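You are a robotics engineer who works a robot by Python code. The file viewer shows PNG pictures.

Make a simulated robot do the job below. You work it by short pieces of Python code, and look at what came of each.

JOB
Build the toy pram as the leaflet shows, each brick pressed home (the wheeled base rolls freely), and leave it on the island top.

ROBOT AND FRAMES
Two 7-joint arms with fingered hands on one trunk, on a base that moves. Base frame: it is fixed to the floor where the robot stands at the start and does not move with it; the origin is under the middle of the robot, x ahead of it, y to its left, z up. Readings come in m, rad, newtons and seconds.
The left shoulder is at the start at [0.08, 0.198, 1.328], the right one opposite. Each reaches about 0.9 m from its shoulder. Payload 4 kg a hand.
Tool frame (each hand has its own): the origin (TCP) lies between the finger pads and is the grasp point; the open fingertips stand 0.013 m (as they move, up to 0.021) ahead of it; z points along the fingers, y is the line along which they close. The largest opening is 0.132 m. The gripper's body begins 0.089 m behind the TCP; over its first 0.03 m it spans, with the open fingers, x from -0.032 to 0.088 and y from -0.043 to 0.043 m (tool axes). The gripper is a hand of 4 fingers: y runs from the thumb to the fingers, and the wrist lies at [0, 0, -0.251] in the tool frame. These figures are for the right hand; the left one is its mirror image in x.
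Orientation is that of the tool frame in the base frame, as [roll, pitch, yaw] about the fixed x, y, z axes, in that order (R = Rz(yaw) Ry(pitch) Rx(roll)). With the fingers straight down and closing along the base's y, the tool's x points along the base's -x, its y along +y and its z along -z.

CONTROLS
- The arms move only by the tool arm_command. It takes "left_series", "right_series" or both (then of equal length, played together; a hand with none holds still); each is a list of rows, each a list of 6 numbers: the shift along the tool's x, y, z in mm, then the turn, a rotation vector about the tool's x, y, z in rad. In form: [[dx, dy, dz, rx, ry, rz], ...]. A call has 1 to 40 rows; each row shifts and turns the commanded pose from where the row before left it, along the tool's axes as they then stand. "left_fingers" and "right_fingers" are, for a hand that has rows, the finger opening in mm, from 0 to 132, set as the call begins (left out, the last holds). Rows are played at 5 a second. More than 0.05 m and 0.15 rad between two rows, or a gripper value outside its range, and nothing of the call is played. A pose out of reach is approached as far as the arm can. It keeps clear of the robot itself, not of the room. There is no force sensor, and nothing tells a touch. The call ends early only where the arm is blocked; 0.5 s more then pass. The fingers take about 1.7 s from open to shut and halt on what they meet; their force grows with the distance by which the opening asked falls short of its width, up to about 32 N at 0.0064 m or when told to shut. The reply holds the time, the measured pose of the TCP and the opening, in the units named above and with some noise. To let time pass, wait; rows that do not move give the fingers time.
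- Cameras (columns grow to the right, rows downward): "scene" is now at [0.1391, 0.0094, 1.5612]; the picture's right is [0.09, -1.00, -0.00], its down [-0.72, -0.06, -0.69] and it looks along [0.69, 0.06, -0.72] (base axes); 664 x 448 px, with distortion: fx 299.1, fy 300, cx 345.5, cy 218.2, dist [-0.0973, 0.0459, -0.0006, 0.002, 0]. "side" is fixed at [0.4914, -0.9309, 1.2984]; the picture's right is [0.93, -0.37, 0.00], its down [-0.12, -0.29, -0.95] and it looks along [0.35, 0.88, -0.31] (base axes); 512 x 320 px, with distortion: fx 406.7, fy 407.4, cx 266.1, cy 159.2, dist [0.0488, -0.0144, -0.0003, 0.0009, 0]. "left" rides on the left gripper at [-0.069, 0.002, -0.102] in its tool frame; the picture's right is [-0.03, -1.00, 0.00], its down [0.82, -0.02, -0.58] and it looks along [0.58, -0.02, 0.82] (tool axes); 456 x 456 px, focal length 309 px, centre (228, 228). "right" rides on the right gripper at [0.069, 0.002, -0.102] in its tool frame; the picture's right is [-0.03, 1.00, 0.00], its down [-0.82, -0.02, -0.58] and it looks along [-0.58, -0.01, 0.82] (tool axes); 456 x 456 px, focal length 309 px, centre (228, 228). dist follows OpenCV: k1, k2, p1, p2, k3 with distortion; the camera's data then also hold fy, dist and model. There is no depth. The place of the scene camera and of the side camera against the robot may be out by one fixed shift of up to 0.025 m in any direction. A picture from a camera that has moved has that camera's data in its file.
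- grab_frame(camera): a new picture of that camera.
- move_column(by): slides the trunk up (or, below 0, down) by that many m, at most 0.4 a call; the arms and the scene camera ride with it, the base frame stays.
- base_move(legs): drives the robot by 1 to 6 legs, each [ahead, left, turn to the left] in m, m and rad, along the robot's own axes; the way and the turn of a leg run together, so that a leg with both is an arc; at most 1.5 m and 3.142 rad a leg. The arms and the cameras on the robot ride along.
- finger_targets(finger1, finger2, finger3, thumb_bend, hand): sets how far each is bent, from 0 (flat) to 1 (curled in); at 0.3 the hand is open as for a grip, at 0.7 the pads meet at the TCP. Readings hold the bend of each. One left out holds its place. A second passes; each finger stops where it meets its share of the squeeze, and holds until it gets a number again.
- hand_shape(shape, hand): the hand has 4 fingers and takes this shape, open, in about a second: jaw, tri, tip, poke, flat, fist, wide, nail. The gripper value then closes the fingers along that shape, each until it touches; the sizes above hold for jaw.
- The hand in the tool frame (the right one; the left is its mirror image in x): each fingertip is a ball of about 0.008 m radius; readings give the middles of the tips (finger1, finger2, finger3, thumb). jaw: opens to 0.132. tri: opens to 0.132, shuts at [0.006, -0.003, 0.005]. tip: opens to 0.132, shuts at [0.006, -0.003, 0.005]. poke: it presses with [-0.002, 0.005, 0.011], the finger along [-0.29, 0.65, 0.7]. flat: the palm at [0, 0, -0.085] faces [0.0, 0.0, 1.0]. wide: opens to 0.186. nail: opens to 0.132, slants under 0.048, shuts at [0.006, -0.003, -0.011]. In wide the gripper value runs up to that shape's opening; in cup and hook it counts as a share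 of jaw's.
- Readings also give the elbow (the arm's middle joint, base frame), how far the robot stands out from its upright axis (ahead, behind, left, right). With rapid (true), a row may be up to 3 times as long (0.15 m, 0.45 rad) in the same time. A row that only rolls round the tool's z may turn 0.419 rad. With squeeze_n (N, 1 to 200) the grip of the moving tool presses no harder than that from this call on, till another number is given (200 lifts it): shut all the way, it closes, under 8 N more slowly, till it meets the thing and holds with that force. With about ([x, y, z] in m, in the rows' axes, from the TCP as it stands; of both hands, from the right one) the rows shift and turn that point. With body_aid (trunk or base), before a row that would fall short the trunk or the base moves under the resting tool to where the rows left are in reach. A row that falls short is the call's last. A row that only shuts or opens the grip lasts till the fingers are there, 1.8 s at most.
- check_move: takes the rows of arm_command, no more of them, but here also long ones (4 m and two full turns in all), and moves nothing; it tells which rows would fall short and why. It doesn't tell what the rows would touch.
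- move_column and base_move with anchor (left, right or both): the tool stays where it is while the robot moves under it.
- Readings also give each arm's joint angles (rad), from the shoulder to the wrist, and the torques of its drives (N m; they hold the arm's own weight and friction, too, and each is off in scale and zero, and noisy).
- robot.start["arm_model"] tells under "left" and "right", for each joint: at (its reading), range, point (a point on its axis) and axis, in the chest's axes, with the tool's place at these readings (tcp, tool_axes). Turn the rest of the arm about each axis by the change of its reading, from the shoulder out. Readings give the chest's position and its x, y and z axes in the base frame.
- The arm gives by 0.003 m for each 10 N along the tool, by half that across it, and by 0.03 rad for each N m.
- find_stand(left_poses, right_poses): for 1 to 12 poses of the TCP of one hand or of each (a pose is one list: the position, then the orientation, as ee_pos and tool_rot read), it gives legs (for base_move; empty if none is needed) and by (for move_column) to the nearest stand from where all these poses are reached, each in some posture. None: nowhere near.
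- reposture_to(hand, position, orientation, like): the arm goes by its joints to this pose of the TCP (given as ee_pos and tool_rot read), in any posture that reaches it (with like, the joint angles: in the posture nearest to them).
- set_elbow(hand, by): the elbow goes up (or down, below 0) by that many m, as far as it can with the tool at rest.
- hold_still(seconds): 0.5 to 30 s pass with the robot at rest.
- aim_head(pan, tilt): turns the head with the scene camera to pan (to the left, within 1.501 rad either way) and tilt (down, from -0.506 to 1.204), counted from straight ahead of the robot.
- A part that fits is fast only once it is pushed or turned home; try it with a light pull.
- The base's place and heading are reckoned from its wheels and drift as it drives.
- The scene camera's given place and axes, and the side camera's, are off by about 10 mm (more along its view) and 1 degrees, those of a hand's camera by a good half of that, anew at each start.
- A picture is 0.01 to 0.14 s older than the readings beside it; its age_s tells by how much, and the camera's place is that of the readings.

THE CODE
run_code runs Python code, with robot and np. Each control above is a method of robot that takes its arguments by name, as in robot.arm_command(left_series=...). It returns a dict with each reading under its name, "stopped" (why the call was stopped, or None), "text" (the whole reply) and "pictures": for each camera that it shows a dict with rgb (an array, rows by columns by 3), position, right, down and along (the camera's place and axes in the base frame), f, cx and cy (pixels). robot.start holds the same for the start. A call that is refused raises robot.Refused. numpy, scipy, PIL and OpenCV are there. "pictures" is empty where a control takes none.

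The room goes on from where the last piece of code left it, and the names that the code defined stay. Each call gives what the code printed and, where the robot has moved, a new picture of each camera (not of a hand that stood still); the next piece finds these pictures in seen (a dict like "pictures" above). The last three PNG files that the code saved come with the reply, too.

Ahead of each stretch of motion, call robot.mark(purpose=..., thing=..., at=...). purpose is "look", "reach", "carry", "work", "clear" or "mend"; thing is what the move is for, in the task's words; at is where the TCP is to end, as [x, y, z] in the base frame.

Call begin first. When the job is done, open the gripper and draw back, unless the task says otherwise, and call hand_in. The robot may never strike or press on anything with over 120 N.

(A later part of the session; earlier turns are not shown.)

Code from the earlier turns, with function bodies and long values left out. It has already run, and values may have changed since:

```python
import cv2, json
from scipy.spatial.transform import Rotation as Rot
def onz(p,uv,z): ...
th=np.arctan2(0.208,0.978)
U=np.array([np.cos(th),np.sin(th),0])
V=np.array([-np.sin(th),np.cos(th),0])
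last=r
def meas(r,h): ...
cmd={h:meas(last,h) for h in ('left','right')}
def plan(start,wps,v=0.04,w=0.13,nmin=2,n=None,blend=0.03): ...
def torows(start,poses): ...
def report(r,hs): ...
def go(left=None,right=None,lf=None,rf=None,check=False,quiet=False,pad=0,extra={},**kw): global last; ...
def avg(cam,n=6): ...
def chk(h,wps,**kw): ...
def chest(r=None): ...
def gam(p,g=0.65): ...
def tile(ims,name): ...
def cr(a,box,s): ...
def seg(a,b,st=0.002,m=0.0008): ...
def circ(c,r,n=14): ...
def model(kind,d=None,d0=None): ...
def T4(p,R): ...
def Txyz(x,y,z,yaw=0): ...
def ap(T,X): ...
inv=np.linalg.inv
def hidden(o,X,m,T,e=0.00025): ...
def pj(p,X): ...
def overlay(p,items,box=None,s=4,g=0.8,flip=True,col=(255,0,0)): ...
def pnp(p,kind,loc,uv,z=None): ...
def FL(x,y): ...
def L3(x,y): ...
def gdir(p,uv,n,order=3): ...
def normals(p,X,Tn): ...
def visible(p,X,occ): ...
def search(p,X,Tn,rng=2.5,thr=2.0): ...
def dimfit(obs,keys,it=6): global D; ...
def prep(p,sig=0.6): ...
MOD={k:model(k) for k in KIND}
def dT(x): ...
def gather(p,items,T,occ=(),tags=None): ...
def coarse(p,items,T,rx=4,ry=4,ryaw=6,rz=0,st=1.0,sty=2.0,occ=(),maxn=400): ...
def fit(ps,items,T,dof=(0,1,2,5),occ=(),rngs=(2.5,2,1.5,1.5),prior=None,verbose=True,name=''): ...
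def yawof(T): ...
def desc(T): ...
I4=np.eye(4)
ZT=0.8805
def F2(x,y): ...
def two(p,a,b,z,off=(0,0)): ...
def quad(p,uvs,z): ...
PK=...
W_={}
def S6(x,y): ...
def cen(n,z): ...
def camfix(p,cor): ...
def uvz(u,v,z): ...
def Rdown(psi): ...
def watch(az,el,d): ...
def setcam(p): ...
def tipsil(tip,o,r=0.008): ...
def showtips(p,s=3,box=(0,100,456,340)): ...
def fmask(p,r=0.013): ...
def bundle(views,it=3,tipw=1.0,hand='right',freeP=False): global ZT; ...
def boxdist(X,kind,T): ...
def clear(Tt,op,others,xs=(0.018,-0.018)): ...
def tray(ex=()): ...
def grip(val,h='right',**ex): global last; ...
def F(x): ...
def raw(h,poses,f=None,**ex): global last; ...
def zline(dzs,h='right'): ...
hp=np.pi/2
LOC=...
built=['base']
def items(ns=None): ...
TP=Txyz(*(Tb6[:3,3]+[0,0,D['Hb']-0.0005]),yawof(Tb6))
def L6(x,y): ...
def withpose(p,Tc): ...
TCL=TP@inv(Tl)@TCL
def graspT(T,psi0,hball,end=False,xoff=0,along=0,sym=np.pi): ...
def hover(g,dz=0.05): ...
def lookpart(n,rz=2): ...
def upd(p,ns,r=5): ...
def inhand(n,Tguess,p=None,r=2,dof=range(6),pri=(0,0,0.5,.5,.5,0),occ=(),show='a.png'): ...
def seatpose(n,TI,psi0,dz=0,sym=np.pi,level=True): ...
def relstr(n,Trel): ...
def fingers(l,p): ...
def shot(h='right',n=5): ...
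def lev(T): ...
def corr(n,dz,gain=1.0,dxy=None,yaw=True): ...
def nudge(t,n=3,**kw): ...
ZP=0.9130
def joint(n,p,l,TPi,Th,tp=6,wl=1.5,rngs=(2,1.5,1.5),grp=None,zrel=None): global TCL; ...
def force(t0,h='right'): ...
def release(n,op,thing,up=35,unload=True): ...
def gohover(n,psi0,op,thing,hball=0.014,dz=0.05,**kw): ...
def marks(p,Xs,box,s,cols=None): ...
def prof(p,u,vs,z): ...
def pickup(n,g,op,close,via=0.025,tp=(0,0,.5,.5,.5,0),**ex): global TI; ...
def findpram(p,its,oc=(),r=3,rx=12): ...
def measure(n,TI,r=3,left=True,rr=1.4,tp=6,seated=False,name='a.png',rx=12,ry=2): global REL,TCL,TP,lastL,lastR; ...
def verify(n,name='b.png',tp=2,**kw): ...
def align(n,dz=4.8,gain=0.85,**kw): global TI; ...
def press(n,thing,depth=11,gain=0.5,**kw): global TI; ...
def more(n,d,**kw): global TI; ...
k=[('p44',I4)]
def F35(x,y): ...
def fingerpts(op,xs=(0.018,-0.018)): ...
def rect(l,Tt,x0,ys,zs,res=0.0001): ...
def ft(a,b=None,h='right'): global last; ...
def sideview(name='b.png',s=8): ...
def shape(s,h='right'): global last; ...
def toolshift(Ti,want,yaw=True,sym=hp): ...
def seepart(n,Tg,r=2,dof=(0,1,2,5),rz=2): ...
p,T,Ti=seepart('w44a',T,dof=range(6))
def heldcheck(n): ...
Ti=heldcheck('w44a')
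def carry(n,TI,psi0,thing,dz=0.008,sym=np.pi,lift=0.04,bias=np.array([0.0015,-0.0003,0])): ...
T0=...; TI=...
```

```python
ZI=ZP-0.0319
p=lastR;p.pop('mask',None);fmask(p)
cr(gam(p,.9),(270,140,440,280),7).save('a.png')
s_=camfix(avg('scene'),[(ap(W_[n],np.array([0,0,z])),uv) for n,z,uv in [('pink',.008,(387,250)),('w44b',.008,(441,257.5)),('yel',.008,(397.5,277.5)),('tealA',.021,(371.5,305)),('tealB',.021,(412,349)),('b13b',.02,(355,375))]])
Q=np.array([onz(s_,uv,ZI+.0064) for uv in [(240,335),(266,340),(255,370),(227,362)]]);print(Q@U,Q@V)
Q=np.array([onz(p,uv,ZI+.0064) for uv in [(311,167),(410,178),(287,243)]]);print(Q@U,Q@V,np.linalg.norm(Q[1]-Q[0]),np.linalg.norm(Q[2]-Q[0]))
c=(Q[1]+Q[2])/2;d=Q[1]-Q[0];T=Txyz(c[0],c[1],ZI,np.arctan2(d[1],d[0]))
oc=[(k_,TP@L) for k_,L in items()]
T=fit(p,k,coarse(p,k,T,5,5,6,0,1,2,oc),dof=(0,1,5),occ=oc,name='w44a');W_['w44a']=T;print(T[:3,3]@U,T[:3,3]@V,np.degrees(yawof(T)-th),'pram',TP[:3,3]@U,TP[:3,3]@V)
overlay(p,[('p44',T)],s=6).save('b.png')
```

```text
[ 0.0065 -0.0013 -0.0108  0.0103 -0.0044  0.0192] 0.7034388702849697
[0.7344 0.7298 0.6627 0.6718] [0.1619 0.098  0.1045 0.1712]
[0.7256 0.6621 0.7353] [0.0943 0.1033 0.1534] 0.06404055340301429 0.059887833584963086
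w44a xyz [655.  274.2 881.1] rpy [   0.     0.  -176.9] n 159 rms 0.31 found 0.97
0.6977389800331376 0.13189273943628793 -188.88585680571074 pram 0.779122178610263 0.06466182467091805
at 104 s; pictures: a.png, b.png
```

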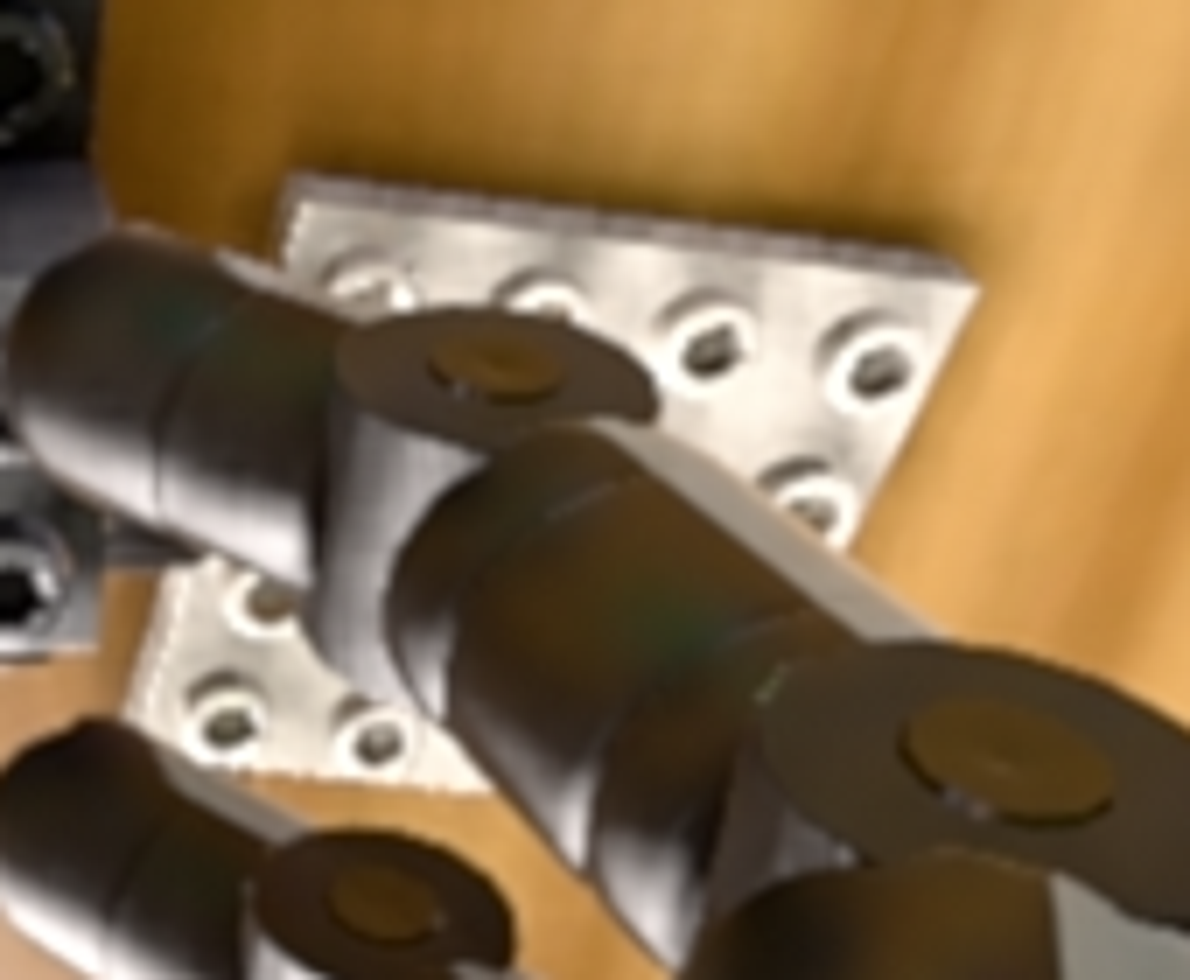

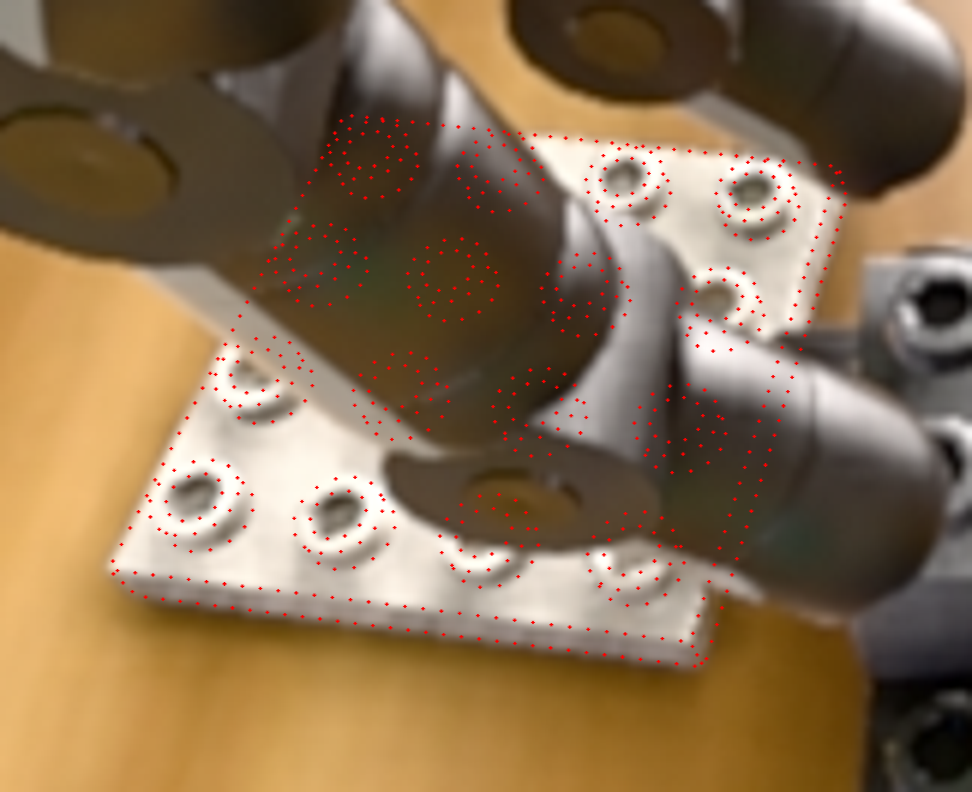

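```python
T=W_['w44a'];g=graspT(T,0,0.0135,xoff=-0.0285,sym=hp);p0,R0=cmd['right'];hv=(np.r_[g[0][:2]+[0.0015,0],0.925],g[1])
pl0,Rl0=cmd['left'];wl=(pl0+0.04*V,Rl0);Tl0=T4(*meas(last,'left'))
rv=Rot.from_matrix(R0.T@hv[1]).as_rotvec()
WR=[(p0+[0,0,0.015]-0.02*U-0.01*V,R0@Rot.from_rotvec(rv*.15).as_matrix()),(np.r_[hv[0][:2]-0.01*V[:2],0.965],R0@Rot.from_rotvec(rv*.9).as_matrix()),hv]
r=go(left=[wl,wl,wl],right=WR,check=True,v=0.03,blend=0.012)
if 'every row' in r['text']:
    n=len(plan(cmd['right'],WR,v=0.03,blend=0.012));PR=plan(cmd['right'],WR,v=0.03,blend=0.012);PL=plan(cmd['left'],[wl],n=4)+[wl]*(n-4)
    robot.mark(purpose='mend',thing='white 4x4 plate (step 3)',at=F(g[0]))
    last=robot.arm_command(left_series=torows(cmd['left'],PL),right_series=torows(cmd['right'],PR),right_fingers=112,squeeze_n=200);cmd['left']=PL[-1];cmd['right']=PR[-1];report(last,['left','right'])
    TCL=T4(*meas(last,'left'))@inv(Tl0)@TCL
    p,T,Ti=seepart('w44a',T,r=4)
```

```text
15 every row is in reach
left fingertips at the last pose, as now bent (base frame): [[0.633, 0.412, 0.975], [0.639, 0.383, 0.995], [0.784, 0.411, 0.997], [0.779, 0.44, 0.977]]
right fingertips at the last pose, as now bent (base frame): [[0.607, 0.296, 0.919], [0.643, 0.298, 0.919], [0.646, 0.247, 0.919], [0.61, 0.245, 0.919]]
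t 107.7 stopped None chest z 1.3506
left pos [0.7096 0.4142 0.9901] uvz [0.7802 0.2575 0.9901] err mm [ 1.1229 -0.3244 -0.279 ] rot err [-0.0026  0.0015  0.0012] open 0.1318 q [0.745, 0.035, 1.445, 0.194, 2.381, 2.822, -1.866]
right pos [0.6266 0.2722 0.9249] uvz [0.6695 0.1359 0.9249] err mm [-1.4798 -0.4037 -0.1   ] rot err [-0.0034 -0.0032 -0.0019] open 0.1108 q [-1.072, 0.536, 0.176, 1.225, 2.142, 2.517, 1.787]
w44a xyz [654.4 273.5 881.3] rpy [   0.     0.  -176.8] n 687 rms 0.41 found 0.99
  in tool xyz [-27.7  -0.   43.7] rpy [179.8   0.2  -0.2] 0.1108
at 108 s; pictures: scene, right, left, side
```

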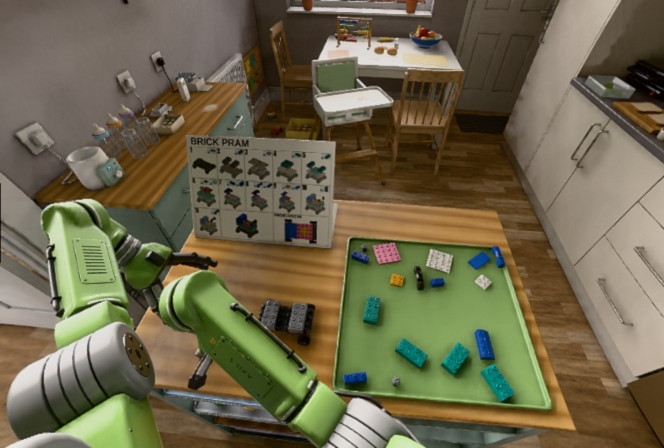

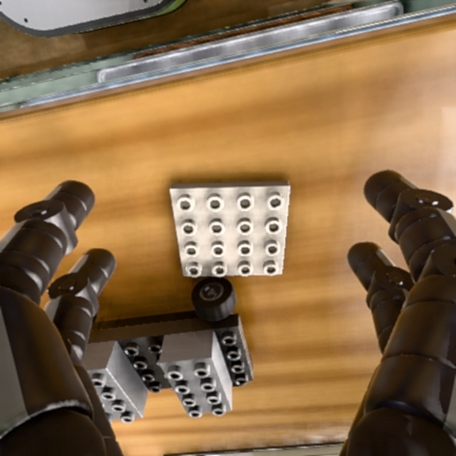

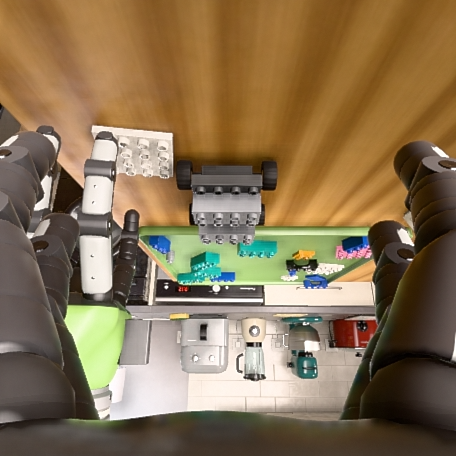

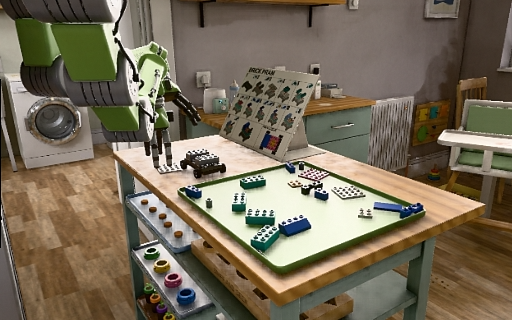

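```python
W_['w44a']=T
t=toolshift(Ti,[-0.028,0,0.018]);T0=list(last['right_joint torques'])
raw('right',[(t[0]+[0,0,d*1e-3],t[1]) for d in (19,10,3,0)]);print('F',force(T0))
shape('flat');print('F',force(T0))
last=robot.hold_still(seconds=0.5);print('F',force(T0),last['right_fingertips'],last['right_bend'],last['right_ee_pos'])
def fmask(p,r=0.0115):
    m=np.zeros(p['rgb'].shape[:2],np.uint8)
    for i,t in enumerate(p['tips']):
        s=1 if i<2 else -1;a=s*t[1];kn=np.array([t[0],s*.03,-.085]);L=np.linalg.norm(t-kn)
        if L>0.098: ch=np.array([t,t+(kn-t)*.23,t+(kn-t)*.55,kn])
        else: ch=np.array([t,[t[0],s*(a+0.018*min(1,(0.085-a)/0.05)),t[2]-0.015],[t[0],s*(0.042+a*0.3),-0.045],kn])
        for k_,(A,B_) in enumerate(zip(ch[:-1],ch[1:])):
            for f in np.linspace(0,1,10):
                X=ap(p['tool'],(A+(B_-A)*f)[None]);dep=((X-p['position'])@p['_R'])[0,2];u,v=pj(p,X)[0]
                rr=(0.009+0.002*f if k_==0 else r);cv2.circle(m,(int(u),int(v)),int(rr*p['f']/dep*1.06),1,-1)
    p['mask']=m>0
p,T,Ti=seepart('w44a',T,r=4,dof=range(6))
cr(gam(p,.9),(90,120,370,340),4.5).rotate(180).save('b.png')
```

```text
t 108.7 stopped None chest z 1.3437
right pos [0.6263 0.2729 0.8974] uvz [0.6694 0.1366 0.8974] err mm [-1.5814  0.5998 -1.9652] rot err [-0.0035 -0.0012 -0.0024] open 0.1108 q [-1.073, 0.552, 0.112, 1.227, 2.213, 2.421, 1.859]
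   torq [0.83, 11.15, 14.59, 5.46, -0.17, 0.18, -0.06]
F -0.06317009519413969
t 109.6 None flat [[0.0181, 0.0305, 0.0164], [-0.018, 0.034, 0.0163], [-0.0184, -0.0379, 0.0156], [0.0179, 0.0207, 0.0028]] [0.53, 0.51, 0.48, 0.7] 0.0004 z 0.9055
F 11.470255445803867
F 13.93335490877245 [[0.0181, 0.0305, 0.0164], [-0.0185, 0.0317, 0.0173], [-0.0183, -0.0377, 0.0158], [0.0181, 0.0216, 0.0034]] [0.53, 0.51, 0.48, 0.3] [0.6258, 0.2748, 0.9064]
w44a xyz [653.3 274.2 881.1] rpy [   0.2   -0.5 -177.4] n 144 rms 0.34 found 0.93
  in tool xyz [-27.1  -2.3  25.6] rpy [-179.5    1.2    0.6] 0.0004
at 110 s; pictures: scene, right, side, b.png
```

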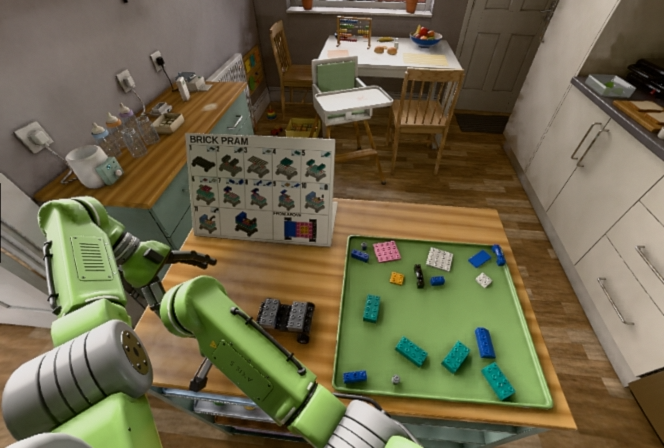

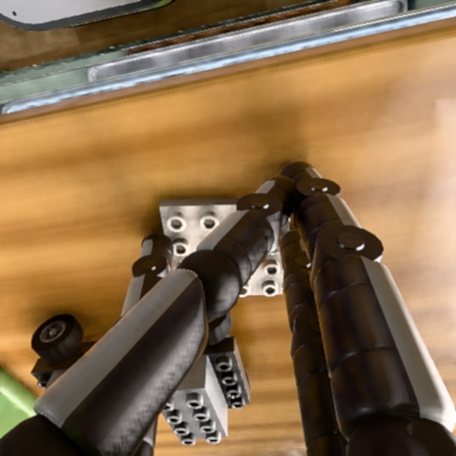

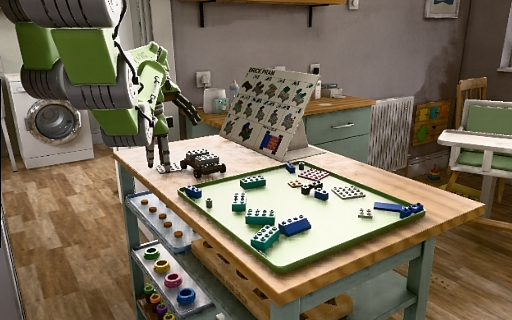

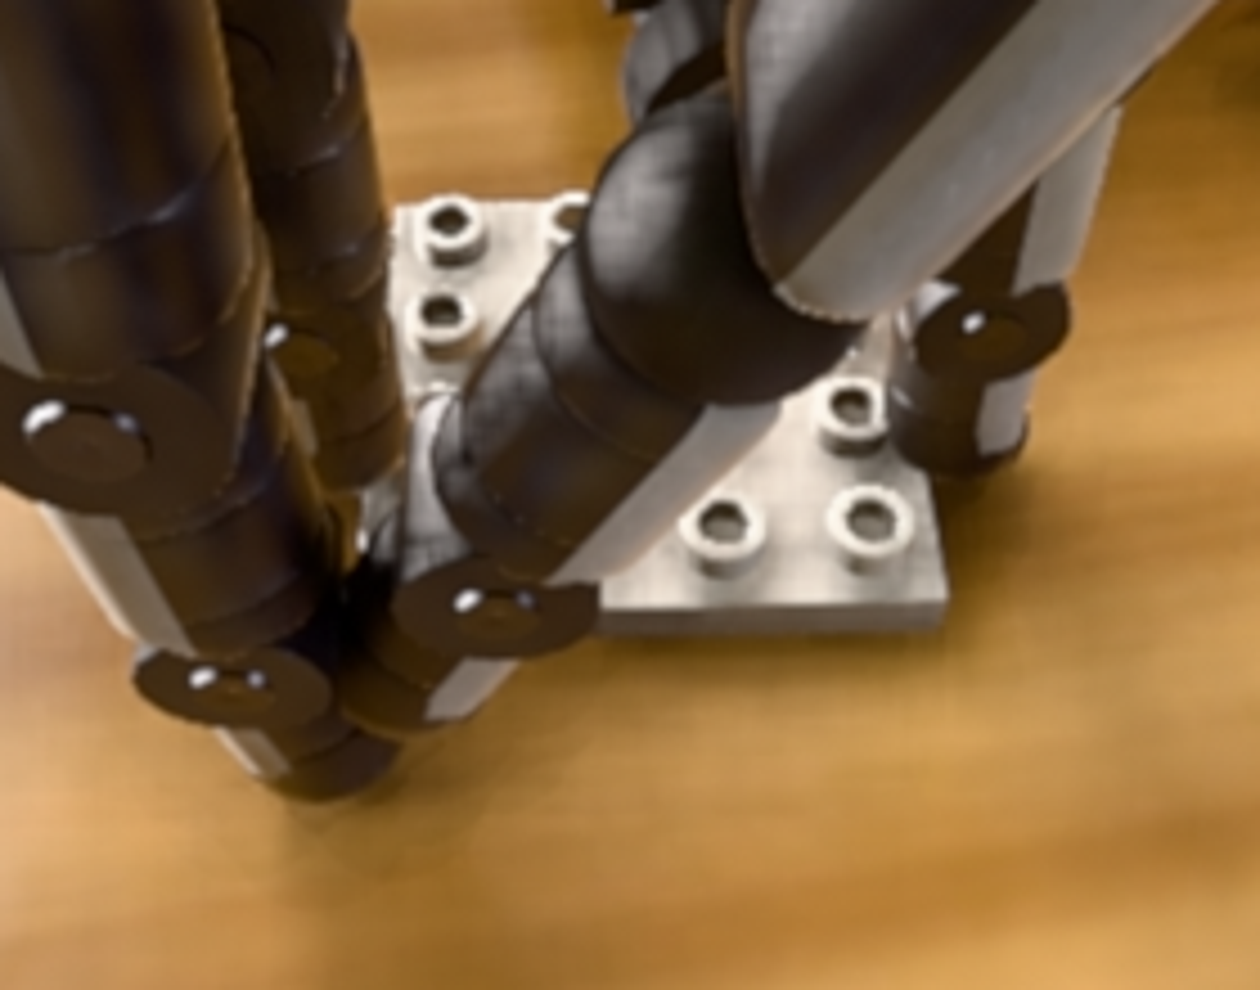

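```python
TI=T4(Ti[:3,3],inv(lev(p['tool']@Txyz(0,0,0)))[:3,:3]@np.eye(3)) if False else inv(T4(p['tool'][:3,3],cmd['right'][1]))@lev(T)
t=seatpose('w44a',TI,0,0.0065,sym=hp);t=(t[0]+[0.0015,-0.0005,0.0005],t[1]);p0,R0=cmd['right'];rv=Rot.from_matrix(R0.T@t[1]).as_rotvec();d=t[0]-p0
P=[(p0+np.r_[d[:2]*f,z],R0@Rot.from_rotvec(rv*f).as_matrix()) for f,z in [(0,0.022),(0.02,0.056),(0.22,d[2]+0.006),(0.6,d[2]+0.008),(0.9,d[2]+0.005),(1,d[2])]]
print(d,robot.check_move(right_series=torows(cmd['right'],P))['text'][:100])
robot.mark(purpose='carry',thing='white 4x4 plate (step 3)',at=F(t[0]-[0,0,0.007]))
raw('right',P);print(last['right_fingertips'])
```

```text
[ 0.0883 -0.0201  0.0647] every row is in reach
right fingertips at the last pose, as now bent (base frame): [[0.69, 0.277, 0.
t 111.8 stopped None chest z 1.352
right pos [0.7123 0.2541 0.9675] uvz [0.7496 0.1004 0.9675] err mm [-3.9086  1.8996  3.4391] rot err [-0.0027  0.0004 -0.0008] open 0.0004 q [-0.902, 0.572, 0.298, 1.114, 2.058, 2.627, 1.363]
   torq [2.11, 9.67, 11.89, 3.63, -0.73, -0.74, -0.09]
[[0.0181, 0.0305, 0.0164], [-0.0179, 0.0188, 0.0162], [-0.0171, -0.0217, 0.0163], [0.0181, 0.0216, 0.0034]]
at 112 s; pictures: scene, right, side
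```

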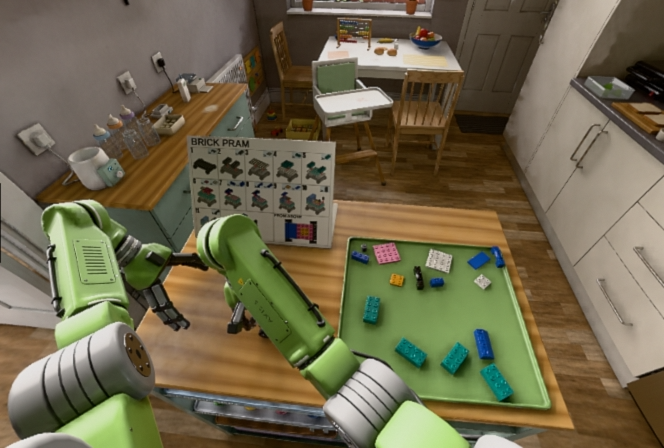

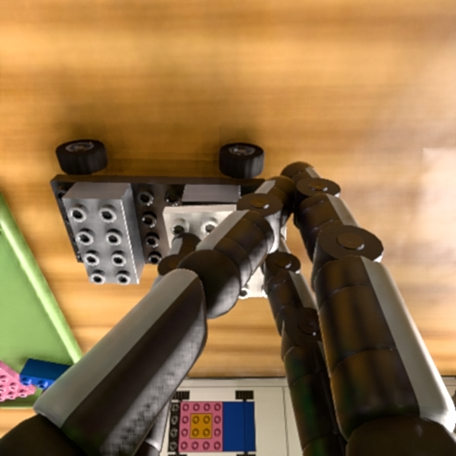

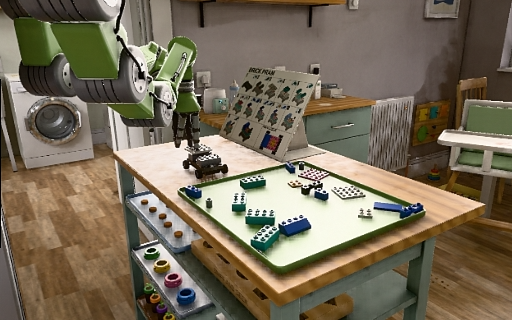

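```python
l=withpose(avg('left',8),TCL);p=shot();fmask(p)
tile([cr(gam(p,.8),(40,130,320,320),3.6).rotate(180),cr(gam(l,.8),(170,140,285,265),7).rotate(180)],'b.png')
T=findpram(p,items(),oc=[('p44',TP@LOC['w44a']@Txyz(0,0.008,0.003))],r=4);print(desc(T),desc(TP))
```

```text
xyz [754.2 219.  912.9] rpy [  0.    0.  -79.9] xyz [748.6 225.3 912.6] rpy [  0.    0.  -77.9]
at 112 s; pictures: b.png
```

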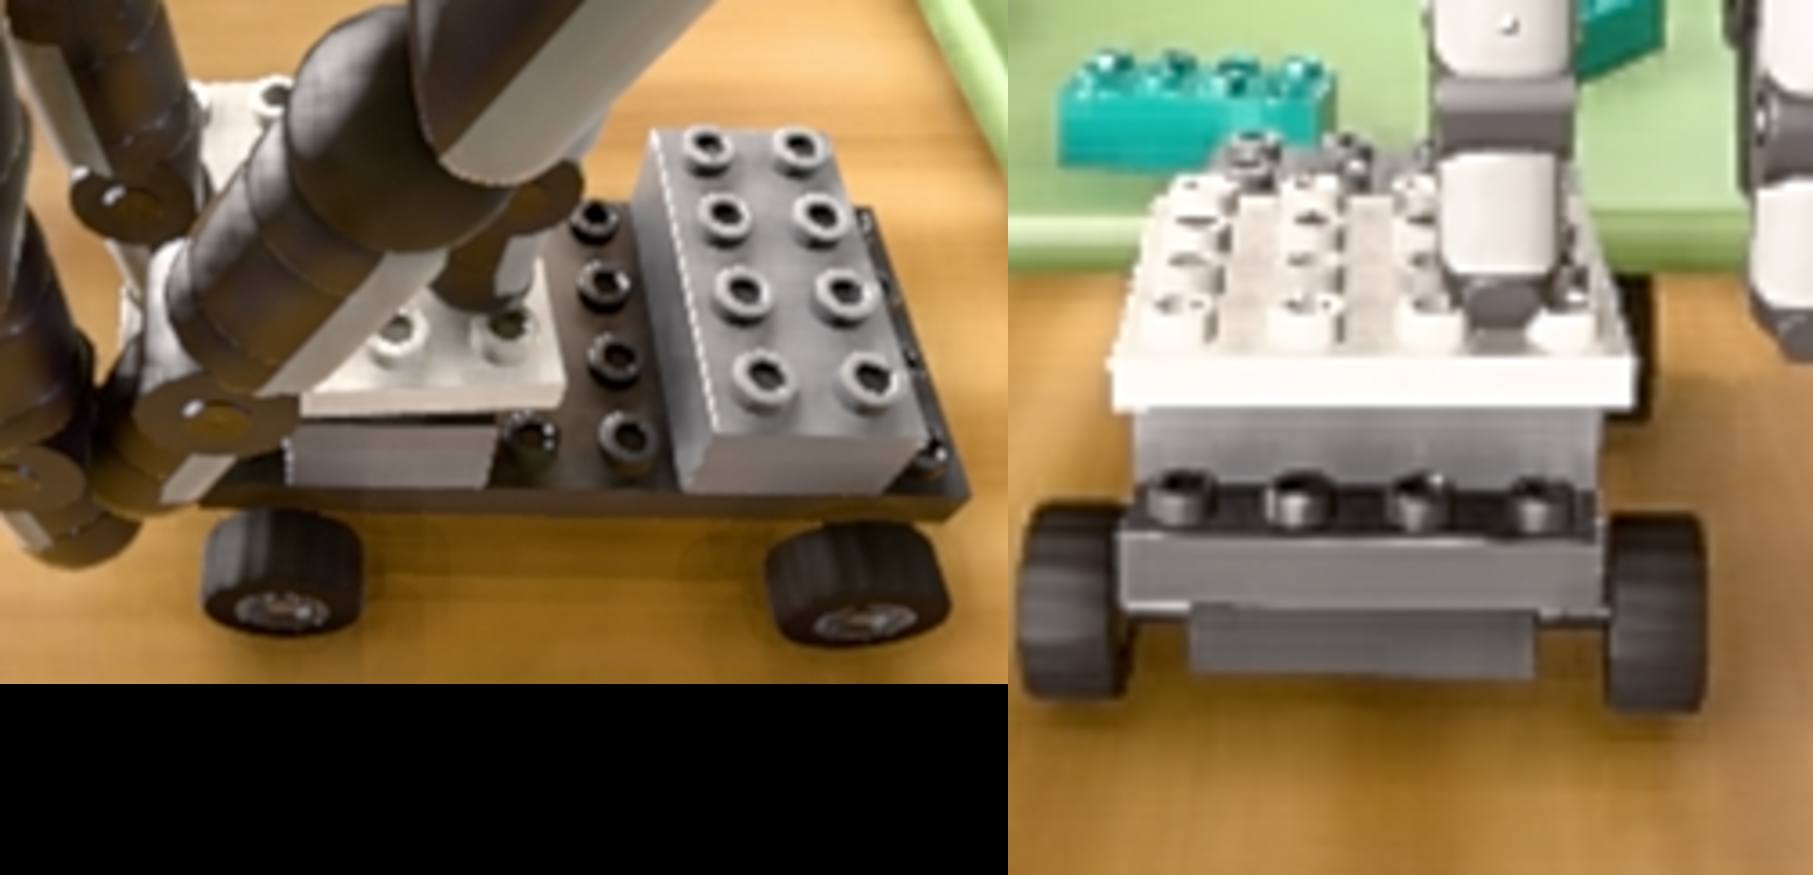

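```python
TP=T
robot.mark(purpose='clear',thing='white 4x4 plate (step 3)',at=F(cmd['right'][0]+[0,0,0.018]))
raw('right',zline([4,9,14,18]));print(last['right_fingertips'])
l=withpose(avg('left',5),TCL);cr(gam(l,.8),(170,140,285,265),7).rotate(180).save('b.png')
```

```text
t 113.8 stopped None chest z 1.3505
right pos [0.7152 0.2523 0.9815] uvz [0.752  0.098  0.9815] err mm [-1.0086  0.0996 -0.5609] rot err [-0.0047 -0.     -0.0018] open 0.0004 q [-0.902, 0.557, 0.363, 1.094, 1.988, 2.704, 1.297]
   torq [0.51, 11.34, 15.61, 5.01, -0.33, 0.35, -0.09]
[[0.0181, 0.0305, 0.0164], [-0.0179, 0.0188, 0.0162], [-0.0171, -0.0217, 0.0163], [0.0181, 0.0216, 0.0034]]
at 114 s; pictures: scene, right, side, b.png
```

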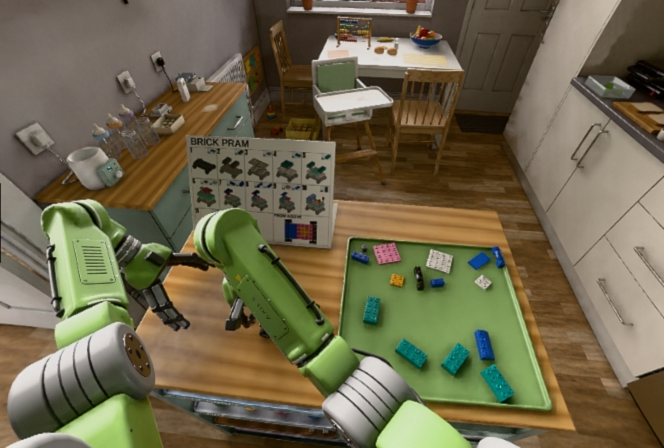

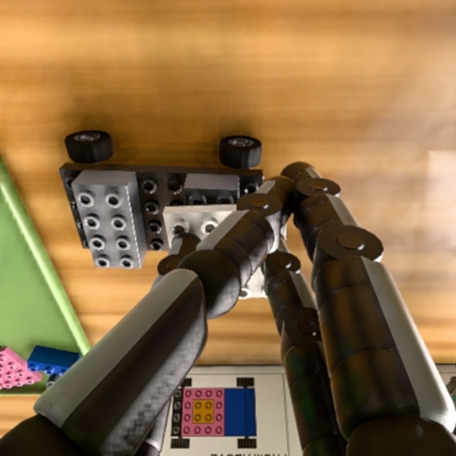

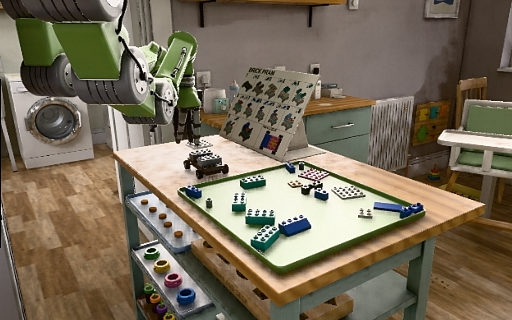

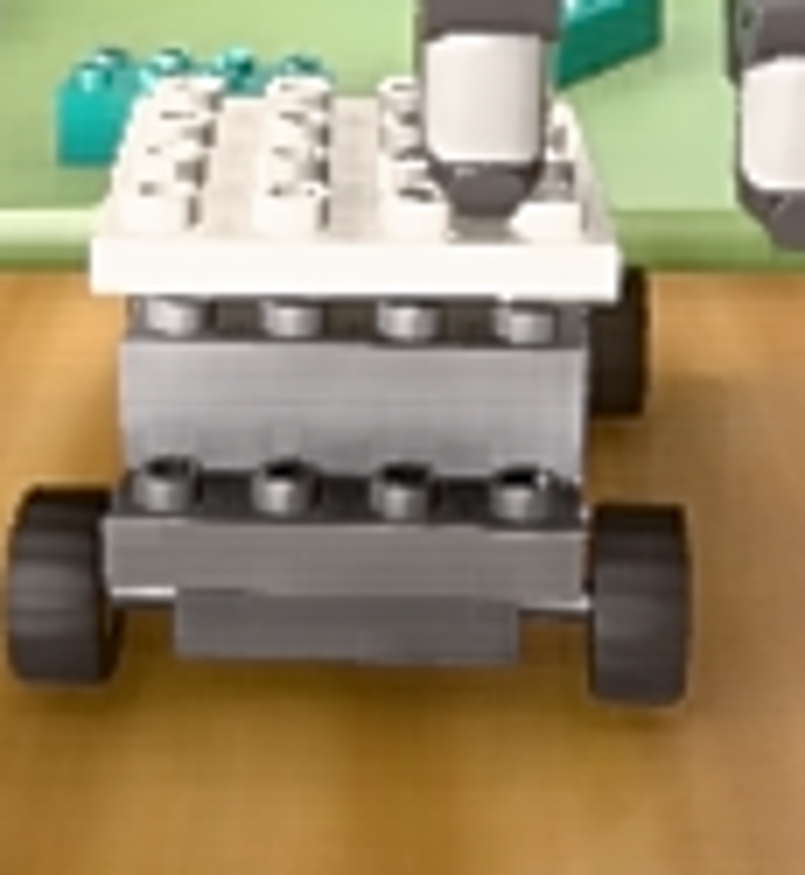

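```python
def fingers(l,p):
    m=np.zeros((456,456),np.uint8)
    for i,t in enumerate(p['tips']):
        s=1 if i<2 else -1;a=s*t[1];kn=np.array([t[0],s*.03,-.085])
        ch=np.array([t,t+(kn-t)*.23,t+(kn-t)*.55,kn]) if np.linalg.norm(t-kn)>0.098 else np.array([t,[t[0],s*(a+.017),t[2]-.014],[t[0],s*(.046+a*.3),-.042],kn])
        X=ap(p['tool'],ch);q=pj(l,X)
        for j in range(3): cv2.line(m,tuple(int(x) for x in q[j]),tuple(int(x) for x in q[j+1]),1,int(.017*309/np.linalg.norm(X[j]-l['position'])))
    l['mask']=m>0
TI0=TI.copy();TI0[:3,3]=[-0.034,-0.0015,0.031]
TI=measure('w44a',TI0,r=5,rr=3.5,tp=2,ry=3)
```

```text
R only: dXYZ [-10.55  -1.15  18.78] rot [-0.07 -0.27  4.21]
   joint n [965, 73, 354, 385] found [0.9, 0.99, 0.94, 0.97] rms 0.32
JOINT: dXYZ [-10.21   0.01  17.48] rot [ 0.34 -0.59  4.  ] | in tool xyz [-35.   -2.4  31.6] rpy [-179.7   -0.4   -0.5] | pram xyz [756.6 215.8 913.2] rpy [  0.    0.  -80.8]
at 114 s; pictures: a.png
```

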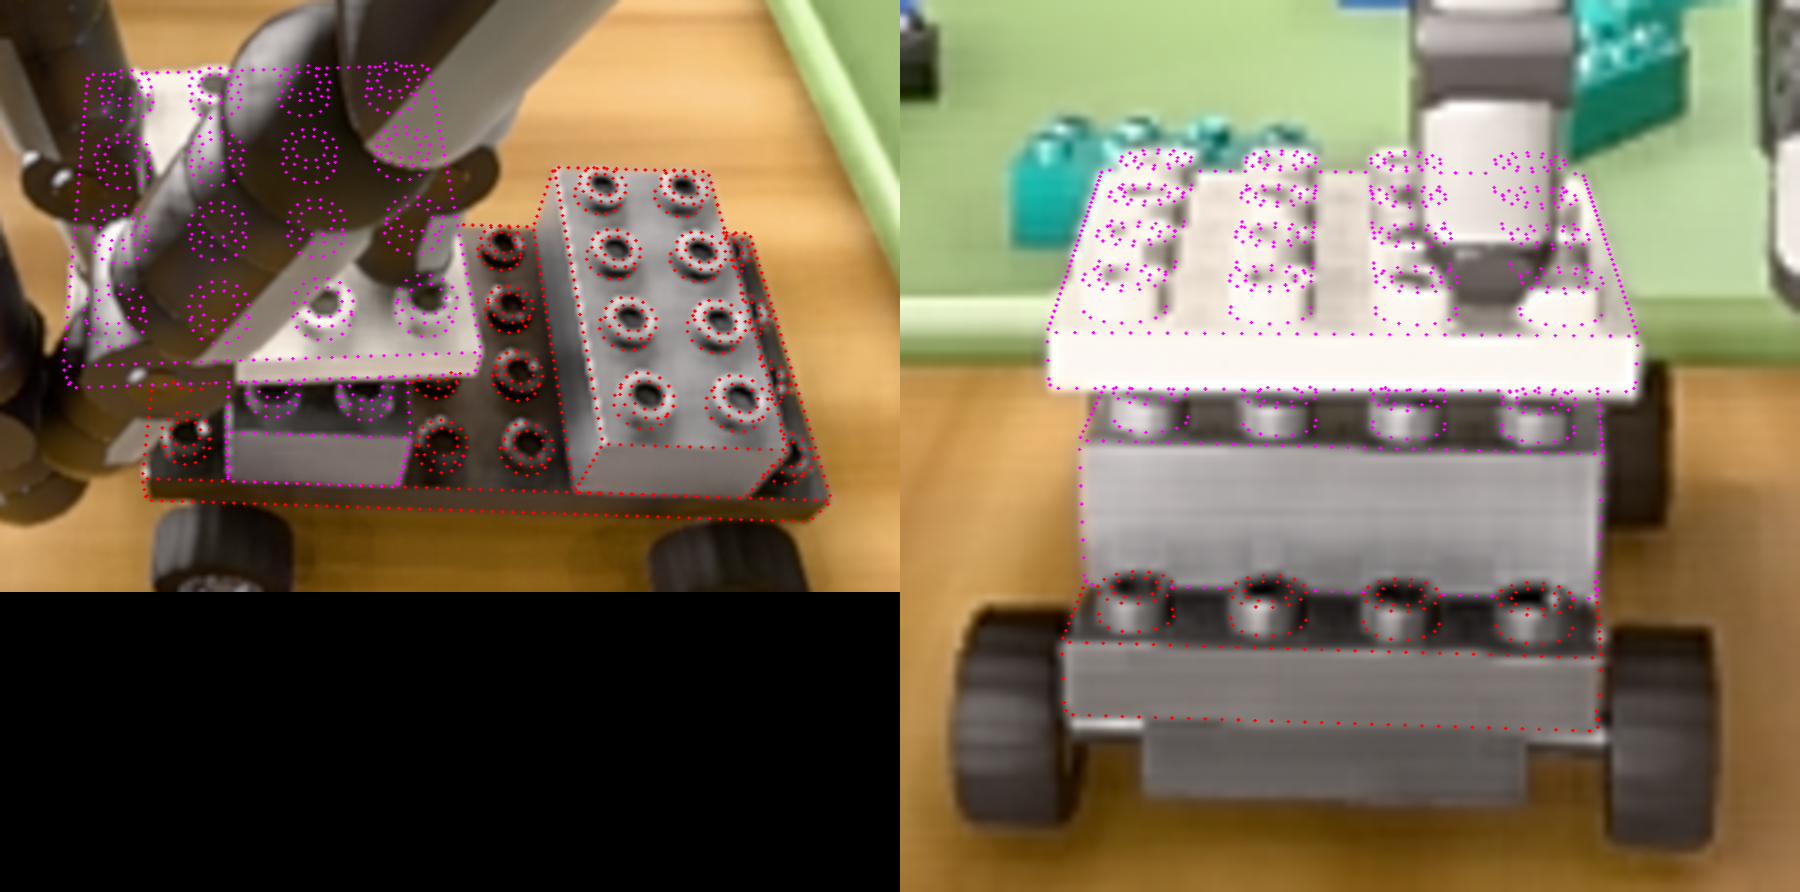

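```python
def align(n,dz=5.2,gain=0.85,rows=2,**kw):
    global TI
    t=corr(n,dz,gain);raw('right',plan(cmd['right'],[t],n=rows));TI=measure(n,TI,rx=3,**kw)
robot.mark(purpose='carry',thing='white 4x4 plate (step 3)',at=F(corr('w44a',0)[0]))
align('w44a',dz=5.8,gain=1.0,rows=4,tp=2);print(last['right_fingertips'])
```

```text
t 115.1 stopped None chest z 1.3505
right pos [0.7159 0.2454 0.969 ] uvz [0.7513 0.0911 0.969 ] err mm [-1.6503  0.8563 -1.3788] rot err [-0.0084  0.0048  0.004 ] open 0.0004 q [-0.895, 0.541, 0.332, 1.129, 2.005, 2.684, 1.368]
   torq [0.95, 11.72, 15.18, 5.27, -0.1, 0.14, -0.01]
R only: dXYZ [-1.14 -1.73  6.99] rot [-0.   -0.78  0.36]
   joint n [730, 74, 258, 388] found [0.89, 0.97, 0.96, 0.98] rms 0.31
JOINT: dXYZ [-0.9  -1.12  6.06] rot [ 0.14 -0.93  0.42] | in tool xyz [-34.5  -2.3  31.2] rpy [-179.5   -0.5   -0.6] | pram xyz [756.6 216.  912.4] rpy [  0.    0.  -80.8]
[[0.0181, 0.0305, 0.0164], [-0.0179, 0.0188, 0.0162], [-0.0171, -0.0217, 0.0163], [0.0181, 0.0216, 0.0034]]
at 115 s; pictures: scene, right, side, a.png
```

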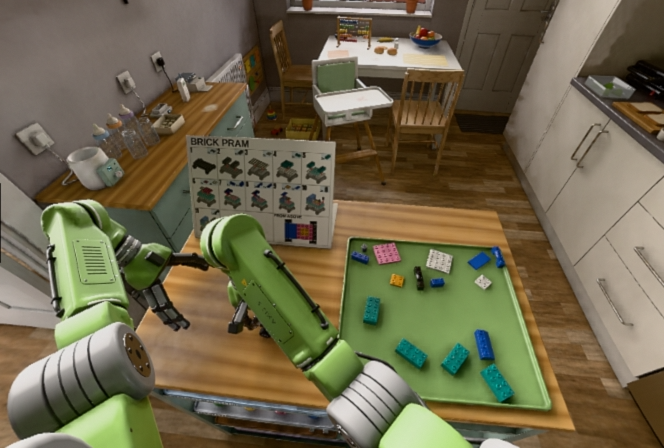

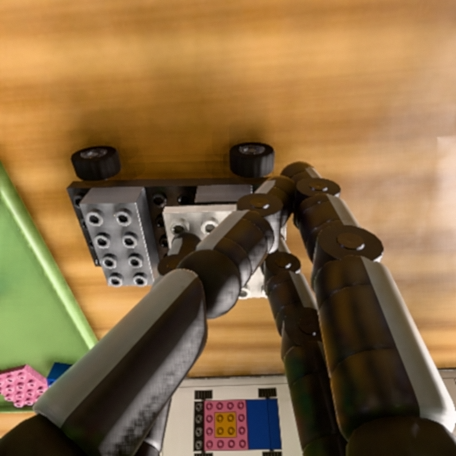

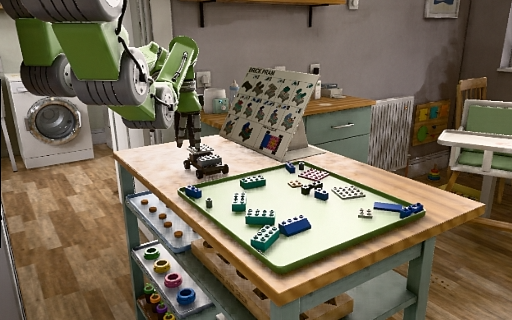

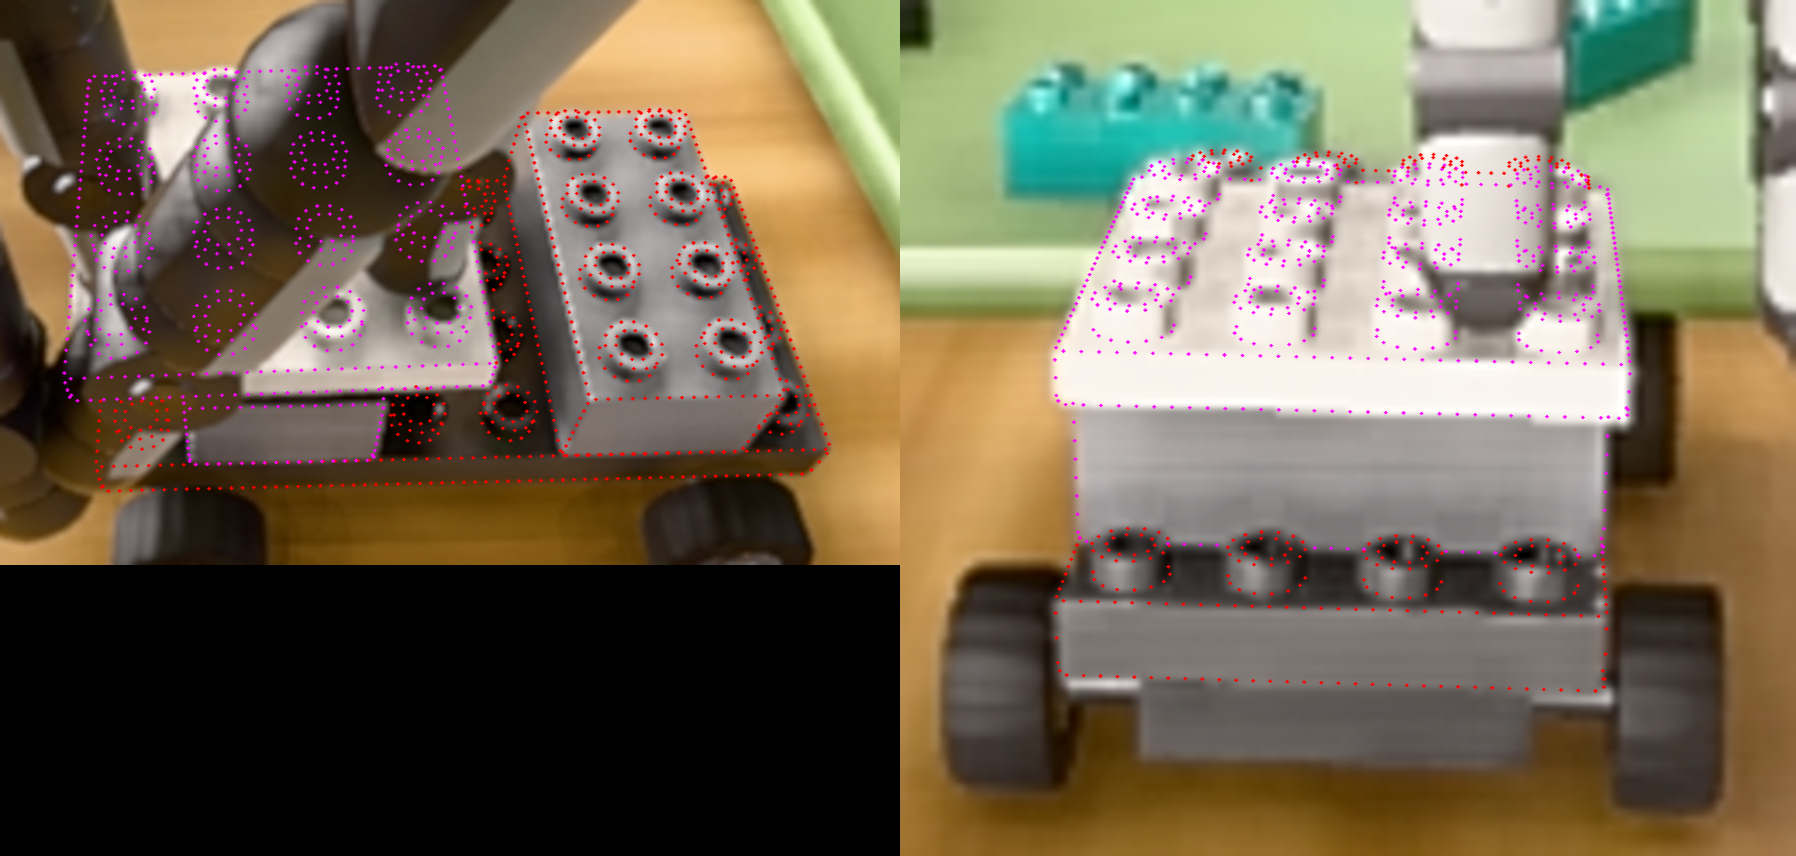

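```python
T0=list(last['right_joint torques'])
raw('right',[corr('w44a',d,0.75) for d in (5.3,4.5,2.5,1.0)]);print('F',force(T0));TI=measure('w44a',TI,rx=3,tp=2)
```

```text
t 116.1 stopped None chest z 1.3518
right pos [0.7165 0.2457 0.9665] uvz [0.7519 0.0913 0.9665] err mm [-1.9694  1.4997  1.1829] rot err [-0.004  -0.0046  0.0015] open 0.0004 q [-0.895, 0.539, 0.318, 1.141, 2.016, 2.663, 1.393]
   torq [1.81, 9.58, 13.33, 4.21, -0.64, -0.09, -0.17]
F 4.025982567339198
R only: dXYZ [-0.04 -0.61  4.66] rot [ 0.66 -0.78  0.07]
   joint n [715, 73, 288, 395] found [0.89, 0.96, 0.94, 0.98] rms 0.33
JOINT: dXYZ [0.25 0.02 3.45] rot [ 0.66 -0.93  0.29] | in tool xyz [-34.7  -2.3  31.5] rpy [-179.3   -0.4   -0.7] | pram xyz [756.2 217.1 912.5] rpy [  0.    0.  -81.1]
at 116 s; pictures: scene, side, a.png
```

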